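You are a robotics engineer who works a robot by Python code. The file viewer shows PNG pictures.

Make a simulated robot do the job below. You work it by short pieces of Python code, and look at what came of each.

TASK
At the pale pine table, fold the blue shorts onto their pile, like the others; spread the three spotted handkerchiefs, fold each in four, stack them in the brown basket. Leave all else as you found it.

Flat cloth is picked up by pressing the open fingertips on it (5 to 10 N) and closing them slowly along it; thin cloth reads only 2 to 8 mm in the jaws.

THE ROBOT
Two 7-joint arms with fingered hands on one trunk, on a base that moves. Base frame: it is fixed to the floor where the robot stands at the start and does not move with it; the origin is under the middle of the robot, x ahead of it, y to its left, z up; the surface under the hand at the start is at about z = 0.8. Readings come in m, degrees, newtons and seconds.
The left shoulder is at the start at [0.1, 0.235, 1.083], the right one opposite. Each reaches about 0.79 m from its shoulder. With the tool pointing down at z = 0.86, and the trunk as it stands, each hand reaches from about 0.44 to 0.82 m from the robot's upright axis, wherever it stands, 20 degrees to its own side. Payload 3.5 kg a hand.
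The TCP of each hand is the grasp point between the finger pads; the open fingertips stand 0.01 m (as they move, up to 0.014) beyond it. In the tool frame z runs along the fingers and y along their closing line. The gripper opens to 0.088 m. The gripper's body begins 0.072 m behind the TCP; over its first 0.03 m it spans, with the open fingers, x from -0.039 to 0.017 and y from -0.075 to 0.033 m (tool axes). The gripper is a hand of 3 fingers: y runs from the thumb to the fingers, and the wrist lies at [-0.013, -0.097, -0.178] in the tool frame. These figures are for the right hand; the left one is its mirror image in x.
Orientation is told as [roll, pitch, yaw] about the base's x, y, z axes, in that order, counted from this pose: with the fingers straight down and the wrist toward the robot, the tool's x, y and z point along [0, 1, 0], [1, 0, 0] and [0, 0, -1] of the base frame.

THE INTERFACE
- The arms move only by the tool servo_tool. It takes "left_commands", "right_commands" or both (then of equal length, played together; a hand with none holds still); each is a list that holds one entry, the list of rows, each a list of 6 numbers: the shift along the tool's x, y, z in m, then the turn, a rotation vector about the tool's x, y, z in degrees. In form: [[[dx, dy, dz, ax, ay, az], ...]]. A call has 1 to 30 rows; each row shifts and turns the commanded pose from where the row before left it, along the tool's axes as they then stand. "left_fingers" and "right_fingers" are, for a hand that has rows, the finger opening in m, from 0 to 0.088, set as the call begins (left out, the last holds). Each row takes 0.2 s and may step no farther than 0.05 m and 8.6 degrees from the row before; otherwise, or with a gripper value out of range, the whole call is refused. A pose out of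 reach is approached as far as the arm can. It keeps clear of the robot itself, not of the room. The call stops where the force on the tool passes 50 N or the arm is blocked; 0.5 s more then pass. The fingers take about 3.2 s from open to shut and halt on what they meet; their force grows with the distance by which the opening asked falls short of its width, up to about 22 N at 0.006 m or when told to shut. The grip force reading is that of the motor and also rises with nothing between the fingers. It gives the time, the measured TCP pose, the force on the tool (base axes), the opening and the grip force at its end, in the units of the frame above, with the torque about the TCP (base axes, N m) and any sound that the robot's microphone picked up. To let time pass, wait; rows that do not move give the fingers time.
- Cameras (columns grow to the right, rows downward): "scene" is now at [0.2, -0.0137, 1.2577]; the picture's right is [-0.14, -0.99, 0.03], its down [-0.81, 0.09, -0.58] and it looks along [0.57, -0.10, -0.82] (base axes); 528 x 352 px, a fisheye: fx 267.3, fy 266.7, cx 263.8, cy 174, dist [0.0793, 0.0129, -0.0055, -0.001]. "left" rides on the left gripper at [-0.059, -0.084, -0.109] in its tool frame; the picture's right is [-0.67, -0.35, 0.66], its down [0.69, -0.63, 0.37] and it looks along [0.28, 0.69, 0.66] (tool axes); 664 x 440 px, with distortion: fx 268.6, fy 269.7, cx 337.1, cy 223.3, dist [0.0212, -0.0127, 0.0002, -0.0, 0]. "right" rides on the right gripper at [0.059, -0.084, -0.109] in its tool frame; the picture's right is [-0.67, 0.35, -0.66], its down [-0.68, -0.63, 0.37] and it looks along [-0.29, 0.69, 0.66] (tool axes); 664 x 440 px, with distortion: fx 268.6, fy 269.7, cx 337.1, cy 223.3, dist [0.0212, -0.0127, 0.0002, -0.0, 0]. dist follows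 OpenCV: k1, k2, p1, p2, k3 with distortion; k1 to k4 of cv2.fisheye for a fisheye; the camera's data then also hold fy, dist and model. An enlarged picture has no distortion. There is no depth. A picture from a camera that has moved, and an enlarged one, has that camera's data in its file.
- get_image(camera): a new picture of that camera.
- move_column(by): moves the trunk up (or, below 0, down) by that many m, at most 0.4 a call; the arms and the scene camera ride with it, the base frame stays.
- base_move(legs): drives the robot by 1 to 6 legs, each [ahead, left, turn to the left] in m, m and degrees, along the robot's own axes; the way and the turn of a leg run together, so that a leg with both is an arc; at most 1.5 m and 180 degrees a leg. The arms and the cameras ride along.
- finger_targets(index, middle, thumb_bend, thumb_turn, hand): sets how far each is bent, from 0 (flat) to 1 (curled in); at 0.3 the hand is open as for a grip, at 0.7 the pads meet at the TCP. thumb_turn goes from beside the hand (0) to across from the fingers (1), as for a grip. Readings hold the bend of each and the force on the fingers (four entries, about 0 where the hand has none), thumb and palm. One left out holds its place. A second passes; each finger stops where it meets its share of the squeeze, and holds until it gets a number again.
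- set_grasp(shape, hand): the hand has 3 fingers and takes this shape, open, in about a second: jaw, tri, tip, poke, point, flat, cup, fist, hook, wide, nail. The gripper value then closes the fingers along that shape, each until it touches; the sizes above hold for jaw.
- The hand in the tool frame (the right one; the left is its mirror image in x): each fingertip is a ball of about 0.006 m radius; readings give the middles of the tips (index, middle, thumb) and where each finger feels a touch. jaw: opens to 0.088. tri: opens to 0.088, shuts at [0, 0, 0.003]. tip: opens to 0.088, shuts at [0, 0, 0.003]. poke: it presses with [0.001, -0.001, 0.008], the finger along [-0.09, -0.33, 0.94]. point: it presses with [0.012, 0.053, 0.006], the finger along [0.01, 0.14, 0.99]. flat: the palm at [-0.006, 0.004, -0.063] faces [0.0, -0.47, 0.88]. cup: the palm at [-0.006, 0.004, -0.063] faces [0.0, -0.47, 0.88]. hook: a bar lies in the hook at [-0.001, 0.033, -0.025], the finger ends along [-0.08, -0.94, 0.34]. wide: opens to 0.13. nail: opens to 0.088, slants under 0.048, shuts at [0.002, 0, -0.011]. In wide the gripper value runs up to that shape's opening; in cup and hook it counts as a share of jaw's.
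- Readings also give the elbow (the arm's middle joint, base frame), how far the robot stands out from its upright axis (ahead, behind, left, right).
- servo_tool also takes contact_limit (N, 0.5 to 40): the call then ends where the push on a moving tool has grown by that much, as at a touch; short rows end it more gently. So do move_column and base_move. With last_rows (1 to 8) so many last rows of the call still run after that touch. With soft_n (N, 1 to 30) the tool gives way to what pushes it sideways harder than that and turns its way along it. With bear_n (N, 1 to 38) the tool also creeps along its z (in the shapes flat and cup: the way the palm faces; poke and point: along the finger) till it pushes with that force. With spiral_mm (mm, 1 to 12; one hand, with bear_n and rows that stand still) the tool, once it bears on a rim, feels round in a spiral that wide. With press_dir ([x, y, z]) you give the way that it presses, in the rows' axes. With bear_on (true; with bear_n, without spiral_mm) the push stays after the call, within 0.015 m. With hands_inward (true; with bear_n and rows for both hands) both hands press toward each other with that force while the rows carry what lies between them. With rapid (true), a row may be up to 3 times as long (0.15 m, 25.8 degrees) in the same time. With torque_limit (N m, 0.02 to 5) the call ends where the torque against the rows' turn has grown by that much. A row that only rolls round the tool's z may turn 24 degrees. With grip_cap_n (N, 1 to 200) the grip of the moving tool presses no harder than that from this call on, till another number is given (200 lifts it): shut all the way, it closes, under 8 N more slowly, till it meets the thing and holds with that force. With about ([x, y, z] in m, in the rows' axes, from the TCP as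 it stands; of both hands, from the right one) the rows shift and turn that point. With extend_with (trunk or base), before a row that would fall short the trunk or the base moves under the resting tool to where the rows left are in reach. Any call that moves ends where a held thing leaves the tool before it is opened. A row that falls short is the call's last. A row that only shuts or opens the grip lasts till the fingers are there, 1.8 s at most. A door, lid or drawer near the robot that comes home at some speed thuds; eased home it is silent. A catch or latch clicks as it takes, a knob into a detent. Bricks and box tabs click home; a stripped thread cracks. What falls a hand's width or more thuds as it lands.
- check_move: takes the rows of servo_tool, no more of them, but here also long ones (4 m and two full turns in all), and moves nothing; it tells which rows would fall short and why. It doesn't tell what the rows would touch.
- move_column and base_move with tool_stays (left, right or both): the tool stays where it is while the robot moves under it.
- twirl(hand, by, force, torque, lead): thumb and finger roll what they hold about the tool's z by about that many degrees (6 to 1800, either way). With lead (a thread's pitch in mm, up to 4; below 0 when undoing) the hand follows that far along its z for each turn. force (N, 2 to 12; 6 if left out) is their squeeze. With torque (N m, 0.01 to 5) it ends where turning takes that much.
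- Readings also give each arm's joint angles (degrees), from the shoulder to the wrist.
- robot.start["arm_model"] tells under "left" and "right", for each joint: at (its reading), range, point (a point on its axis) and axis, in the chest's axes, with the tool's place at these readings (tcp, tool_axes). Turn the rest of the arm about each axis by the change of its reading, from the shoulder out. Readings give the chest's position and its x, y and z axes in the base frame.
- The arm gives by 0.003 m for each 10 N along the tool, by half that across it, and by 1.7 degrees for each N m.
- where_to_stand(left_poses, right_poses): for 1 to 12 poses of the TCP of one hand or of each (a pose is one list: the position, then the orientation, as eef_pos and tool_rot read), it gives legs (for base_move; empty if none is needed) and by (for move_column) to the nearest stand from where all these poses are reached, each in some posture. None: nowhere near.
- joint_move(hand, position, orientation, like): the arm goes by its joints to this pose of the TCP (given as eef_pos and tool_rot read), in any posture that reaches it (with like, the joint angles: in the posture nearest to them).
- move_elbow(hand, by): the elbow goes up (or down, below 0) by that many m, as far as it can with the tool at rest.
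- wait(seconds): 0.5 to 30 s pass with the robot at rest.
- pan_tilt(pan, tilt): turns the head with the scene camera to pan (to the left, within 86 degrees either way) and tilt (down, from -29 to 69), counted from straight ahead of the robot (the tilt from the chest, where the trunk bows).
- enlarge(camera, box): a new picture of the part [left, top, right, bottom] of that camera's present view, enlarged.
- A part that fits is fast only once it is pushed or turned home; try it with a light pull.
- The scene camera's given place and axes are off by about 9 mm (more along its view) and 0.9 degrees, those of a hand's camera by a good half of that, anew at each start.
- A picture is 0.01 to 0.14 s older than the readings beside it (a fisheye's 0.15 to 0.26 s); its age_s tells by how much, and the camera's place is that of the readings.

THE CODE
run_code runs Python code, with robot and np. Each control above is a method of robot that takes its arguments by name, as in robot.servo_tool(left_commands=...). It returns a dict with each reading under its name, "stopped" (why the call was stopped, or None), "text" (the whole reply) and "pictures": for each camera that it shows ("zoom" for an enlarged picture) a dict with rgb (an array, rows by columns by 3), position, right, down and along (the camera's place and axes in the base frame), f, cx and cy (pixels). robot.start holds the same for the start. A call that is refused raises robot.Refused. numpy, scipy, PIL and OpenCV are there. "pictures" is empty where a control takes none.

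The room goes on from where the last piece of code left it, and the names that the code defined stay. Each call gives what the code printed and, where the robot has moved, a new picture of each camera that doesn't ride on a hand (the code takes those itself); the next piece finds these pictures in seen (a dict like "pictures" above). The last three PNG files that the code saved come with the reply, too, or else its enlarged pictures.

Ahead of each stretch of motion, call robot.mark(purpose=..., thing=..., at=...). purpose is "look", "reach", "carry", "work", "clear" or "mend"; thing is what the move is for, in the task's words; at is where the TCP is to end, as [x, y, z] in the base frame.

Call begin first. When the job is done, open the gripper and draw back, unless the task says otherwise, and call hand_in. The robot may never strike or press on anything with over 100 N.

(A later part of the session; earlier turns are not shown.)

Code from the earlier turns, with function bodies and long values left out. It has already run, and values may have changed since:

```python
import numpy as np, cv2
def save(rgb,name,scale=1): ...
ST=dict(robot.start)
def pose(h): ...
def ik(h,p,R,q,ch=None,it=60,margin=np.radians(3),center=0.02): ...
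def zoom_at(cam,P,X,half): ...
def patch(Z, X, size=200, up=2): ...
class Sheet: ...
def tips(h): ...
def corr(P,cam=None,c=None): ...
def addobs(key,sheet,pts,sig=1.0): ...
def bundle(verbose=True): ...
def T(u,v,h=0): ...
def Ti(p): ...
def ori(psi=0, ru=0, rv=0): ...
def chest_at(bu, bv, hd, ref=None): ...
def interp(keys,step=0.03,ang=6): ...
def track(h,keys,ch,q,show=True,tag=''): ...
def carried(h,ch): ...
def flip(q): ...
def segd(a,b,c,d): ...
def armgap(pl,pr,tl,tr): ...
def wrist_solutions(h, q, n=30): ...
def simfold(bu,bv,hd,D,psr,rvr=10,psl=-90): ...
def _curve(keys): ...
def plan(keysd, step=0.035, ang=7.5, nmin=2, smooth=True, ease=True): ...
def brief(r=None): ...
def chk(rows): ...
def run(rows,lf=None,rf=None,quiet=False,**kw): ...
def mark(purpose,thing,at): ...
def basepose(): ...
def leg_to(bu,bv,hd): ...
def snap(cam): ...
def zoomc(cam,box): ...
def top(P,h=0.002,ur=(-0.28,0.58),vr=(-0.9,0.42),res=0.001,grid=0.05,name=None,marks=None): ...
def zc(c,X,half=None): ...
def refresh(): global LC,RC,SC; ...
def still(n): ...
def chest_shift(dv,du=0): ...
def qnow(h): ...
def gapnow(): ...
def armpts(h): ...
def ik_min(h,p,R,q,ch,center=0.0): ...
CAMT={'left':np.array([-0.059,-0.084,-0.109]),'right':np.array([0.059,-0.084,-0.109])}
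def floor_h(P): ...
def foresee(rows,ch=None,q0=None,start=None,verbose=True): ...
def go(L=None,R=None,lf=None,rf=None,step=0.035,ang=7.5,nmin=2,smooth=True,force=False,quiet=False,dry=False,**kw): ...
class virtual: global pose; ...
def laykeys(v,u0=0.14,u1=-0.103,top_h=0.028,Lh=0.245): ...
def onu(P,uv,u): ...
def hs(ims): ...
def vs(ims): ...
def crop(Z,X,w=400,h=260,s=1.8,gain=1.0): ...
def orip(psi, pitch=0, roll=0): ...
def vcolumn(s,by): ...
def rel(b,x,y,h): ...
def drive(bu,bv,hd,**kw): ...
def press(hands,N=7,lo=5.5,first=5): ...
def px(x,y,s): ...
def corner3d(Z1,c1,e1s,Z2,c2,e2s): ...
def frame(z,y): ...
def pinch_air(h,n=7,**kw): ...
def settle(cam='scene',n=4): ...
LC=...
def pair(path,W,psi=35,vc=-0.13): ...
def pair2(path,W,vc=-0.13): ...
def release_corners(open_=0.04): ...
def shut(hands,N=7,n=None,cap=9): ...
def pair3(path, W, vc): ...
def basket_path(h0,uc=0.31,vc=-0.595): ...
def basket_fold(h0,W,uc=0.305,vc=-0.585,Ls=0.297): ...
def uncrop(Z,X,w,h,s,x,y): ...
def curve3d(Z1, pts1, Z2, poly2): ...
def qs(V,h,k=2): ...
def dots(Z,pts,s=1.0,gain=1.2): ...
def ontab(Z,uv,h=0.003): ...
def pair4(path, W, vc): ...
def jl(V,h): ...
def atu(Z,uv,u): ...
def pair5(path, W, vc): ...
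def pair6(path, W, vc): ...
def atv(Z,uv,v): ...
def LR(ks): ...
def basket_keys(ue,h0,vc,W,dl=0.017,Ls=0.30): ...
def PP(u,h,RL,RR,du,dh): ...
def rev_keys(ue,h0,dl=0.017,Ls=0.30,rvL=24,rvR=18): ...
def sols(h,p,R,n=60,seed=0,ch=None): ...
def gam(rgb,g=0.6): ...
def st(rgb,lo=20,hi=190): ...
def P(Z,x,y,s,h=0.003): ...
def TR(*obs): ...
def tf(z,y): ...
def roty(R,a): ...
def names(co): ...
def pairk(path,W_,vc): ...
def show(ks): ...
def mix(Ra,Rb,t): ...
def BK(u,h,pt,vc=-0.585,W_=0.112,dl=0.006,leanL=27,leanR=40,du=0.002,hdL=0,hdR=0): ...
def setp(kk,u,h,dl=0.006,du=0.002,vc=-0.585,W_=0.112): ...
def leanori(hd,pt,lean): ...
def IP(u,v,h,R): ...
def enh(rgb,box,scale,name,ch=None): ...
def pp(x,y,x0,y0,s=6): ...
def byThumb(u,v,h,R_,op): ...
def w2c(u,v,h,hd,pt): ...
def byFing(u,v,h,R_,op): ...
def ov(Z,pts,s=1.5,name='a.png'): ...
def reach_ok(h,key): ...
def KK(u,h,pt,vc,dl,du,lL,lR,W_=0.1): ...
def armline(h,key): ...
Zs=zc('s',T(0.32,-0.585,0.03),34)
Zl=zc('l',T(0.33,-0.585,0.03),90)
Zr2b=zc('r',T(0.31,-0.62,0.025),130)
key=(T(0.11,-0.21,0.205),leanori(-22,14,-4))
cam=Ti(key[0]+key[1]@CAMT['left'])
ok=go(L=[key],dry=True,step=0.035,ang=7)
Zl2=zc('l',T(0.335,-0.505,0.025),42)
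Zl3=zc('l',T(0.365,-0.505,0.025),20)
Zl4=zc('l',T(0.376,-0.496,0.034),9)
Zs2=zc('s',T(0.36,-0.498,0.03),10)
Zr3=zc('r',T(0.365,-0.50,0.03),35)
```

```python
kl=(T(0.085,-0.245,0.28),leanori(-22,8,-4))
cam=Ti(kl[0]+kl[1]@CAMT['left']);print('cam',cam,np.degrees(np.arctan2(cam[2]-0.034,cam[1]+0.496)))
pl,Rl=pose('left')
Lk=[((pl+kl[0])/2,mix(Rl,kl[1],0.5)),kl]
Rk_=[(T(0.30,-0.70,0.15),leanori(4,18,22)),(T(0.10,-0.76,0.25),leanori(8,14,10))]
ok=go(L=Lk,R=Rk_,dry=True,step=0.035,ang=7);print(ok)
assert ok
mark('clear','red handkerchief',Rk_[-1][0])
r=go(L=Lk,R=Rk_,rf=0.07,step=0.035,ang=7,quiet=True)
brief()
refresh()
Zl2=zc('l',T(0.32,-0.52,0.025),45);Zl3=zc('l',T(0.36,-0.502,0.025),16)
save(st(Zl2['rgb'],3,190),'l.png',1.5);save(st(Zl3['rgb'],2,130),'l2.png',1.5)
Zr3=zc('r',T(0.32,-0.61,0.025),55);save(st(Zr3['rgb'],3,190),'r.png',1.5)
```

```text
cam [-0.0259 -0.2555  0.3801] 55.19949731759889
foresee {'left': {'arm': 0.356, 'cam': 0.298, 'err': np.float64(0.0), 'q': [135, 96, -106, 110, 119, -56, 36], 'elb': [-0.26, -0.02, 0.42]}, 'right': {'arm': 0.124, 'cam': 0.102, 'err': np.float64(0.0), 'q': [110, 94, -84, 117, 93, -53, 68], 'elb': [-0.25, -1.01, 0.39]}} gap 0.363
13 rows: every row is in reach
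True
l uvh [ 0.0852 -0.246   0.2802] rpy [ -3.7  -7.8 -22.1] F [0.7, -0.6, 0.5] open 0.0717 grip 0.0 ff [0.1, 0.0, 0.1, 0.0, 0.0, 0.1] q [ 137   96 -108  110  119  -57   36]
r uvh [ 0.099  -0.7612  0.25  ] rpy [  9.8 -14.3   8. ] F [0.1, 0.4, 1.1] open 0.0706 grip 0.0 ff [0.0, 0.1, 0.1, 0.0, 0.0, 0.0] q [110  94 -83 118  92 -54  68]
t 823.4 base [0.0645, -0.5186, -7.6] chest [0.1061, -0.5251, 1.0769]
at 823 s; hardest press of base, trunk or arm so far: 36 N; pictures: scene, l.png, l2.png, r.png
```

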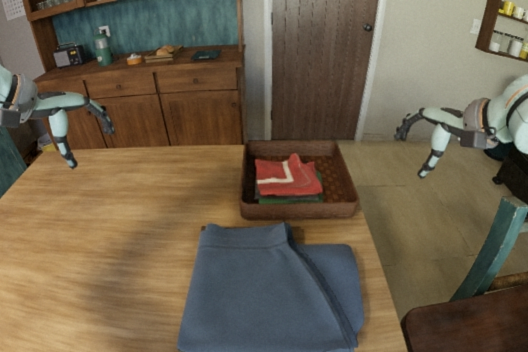

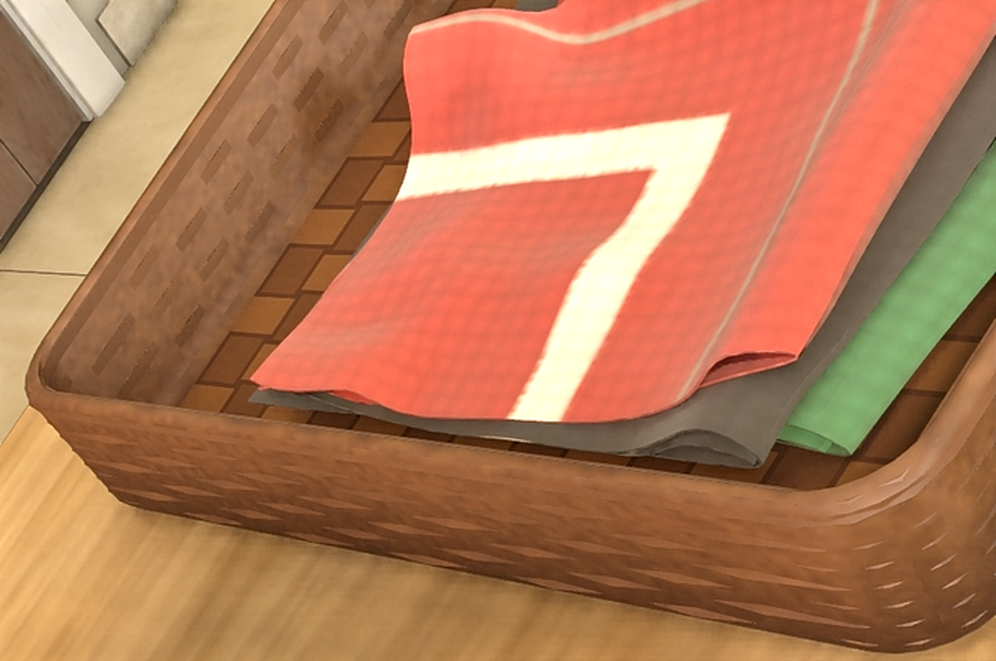

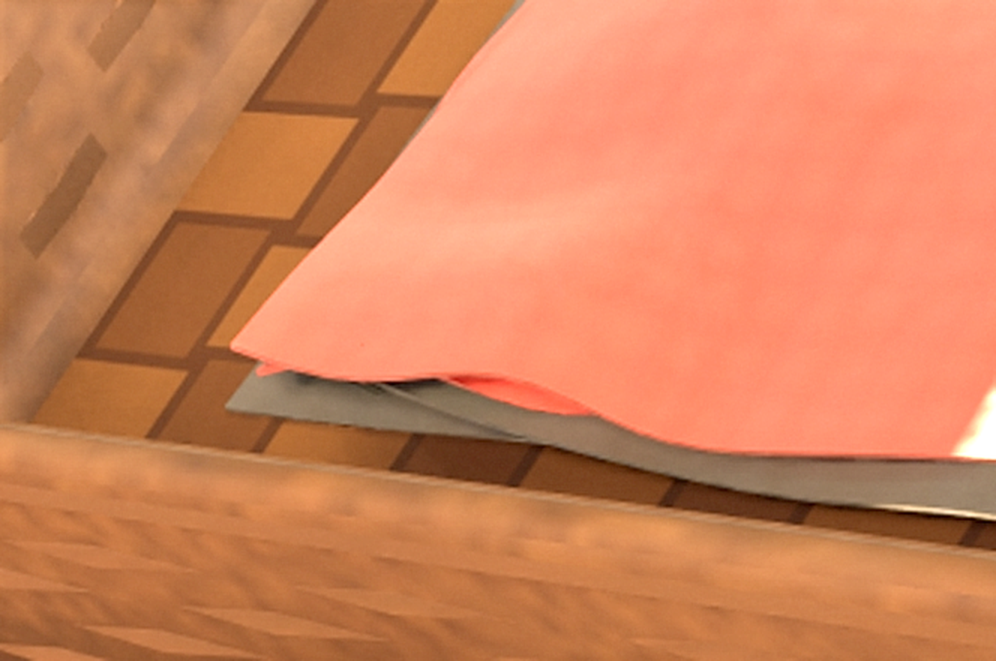

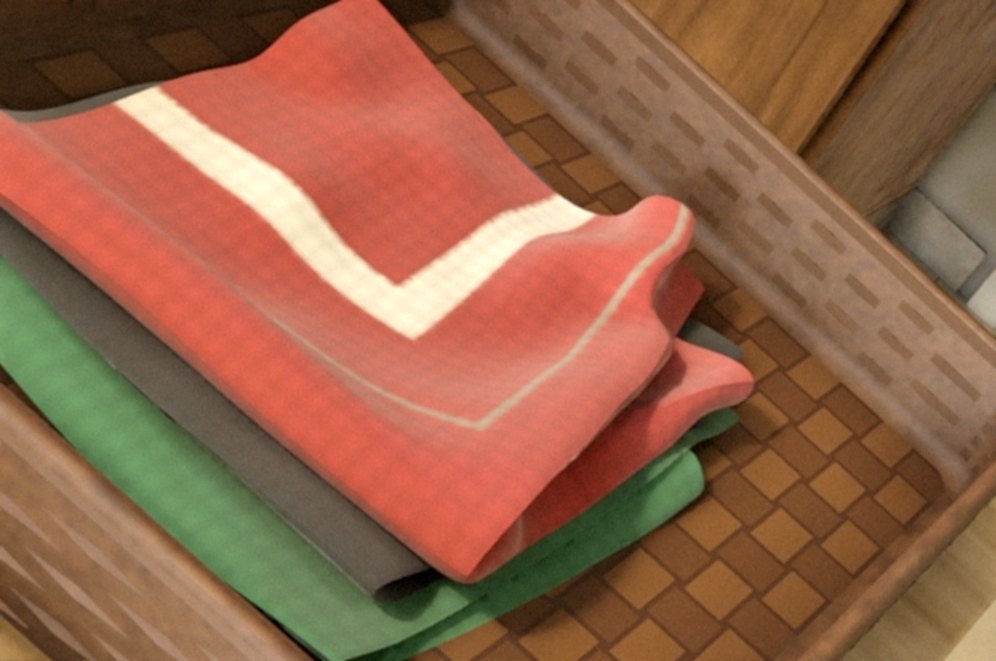

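```python
refresh()
Zp=zc('s',T(0.02,-0.53,0.04),110);Zb=zc('s',T(0.31,-0.59,0.03),55)
save(Zp['rgb'],'p.png',1.5);save(st(Zb['rgb'],3,200),'b.png',1.5);save(LC['rgb'],'l.png',1.5)
print(ST['left_opening'],ST['right_opening'],ST['stops so far'],ST['hardest press of base, trunk or arm so far'])
```

```text
0.0717 0.0706 2 36 N
at 823 s; hardest press of base, trunk or arm so far: 36 N; pictures: p.png, b.png, l.png
```

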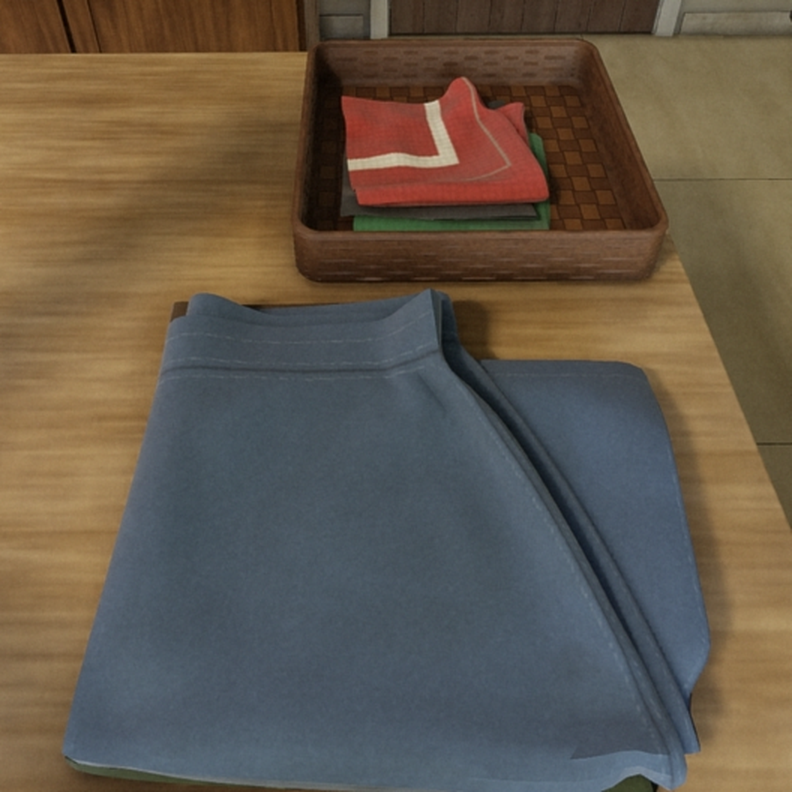

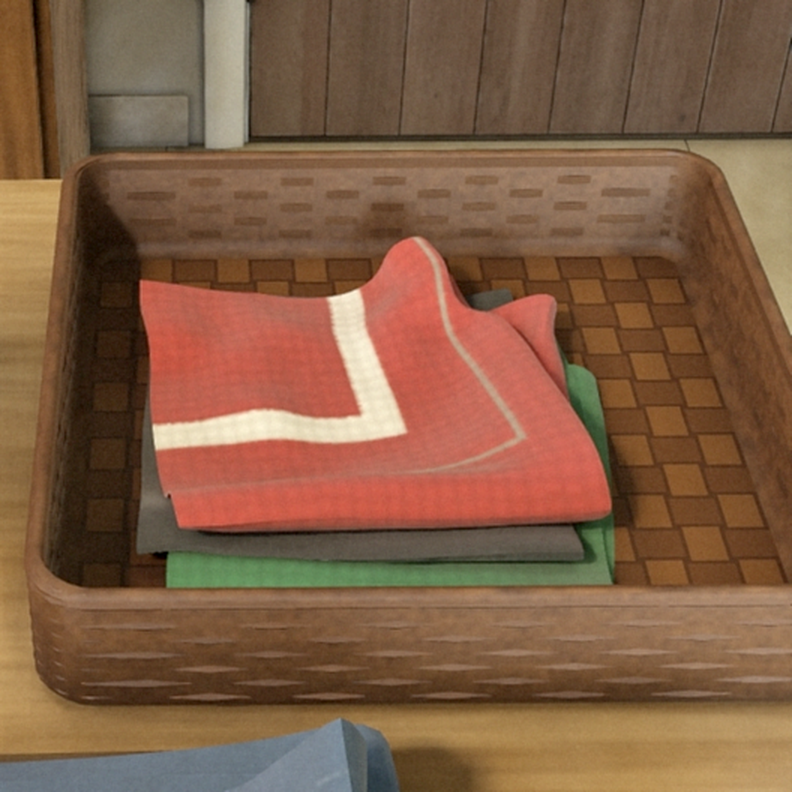

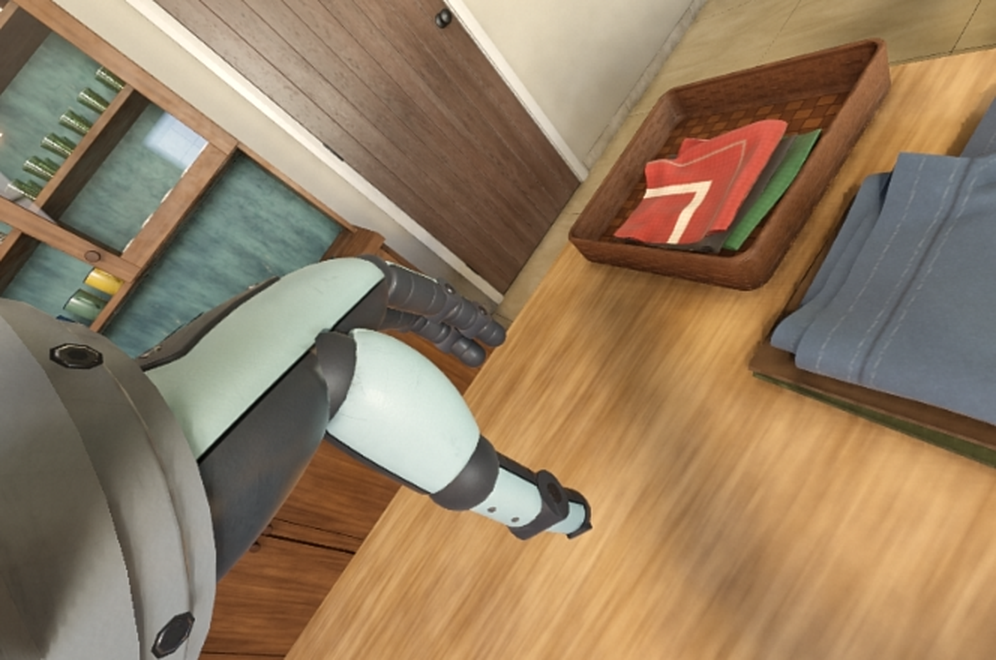

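Request:
hand_in()

```text
Handed in.
```

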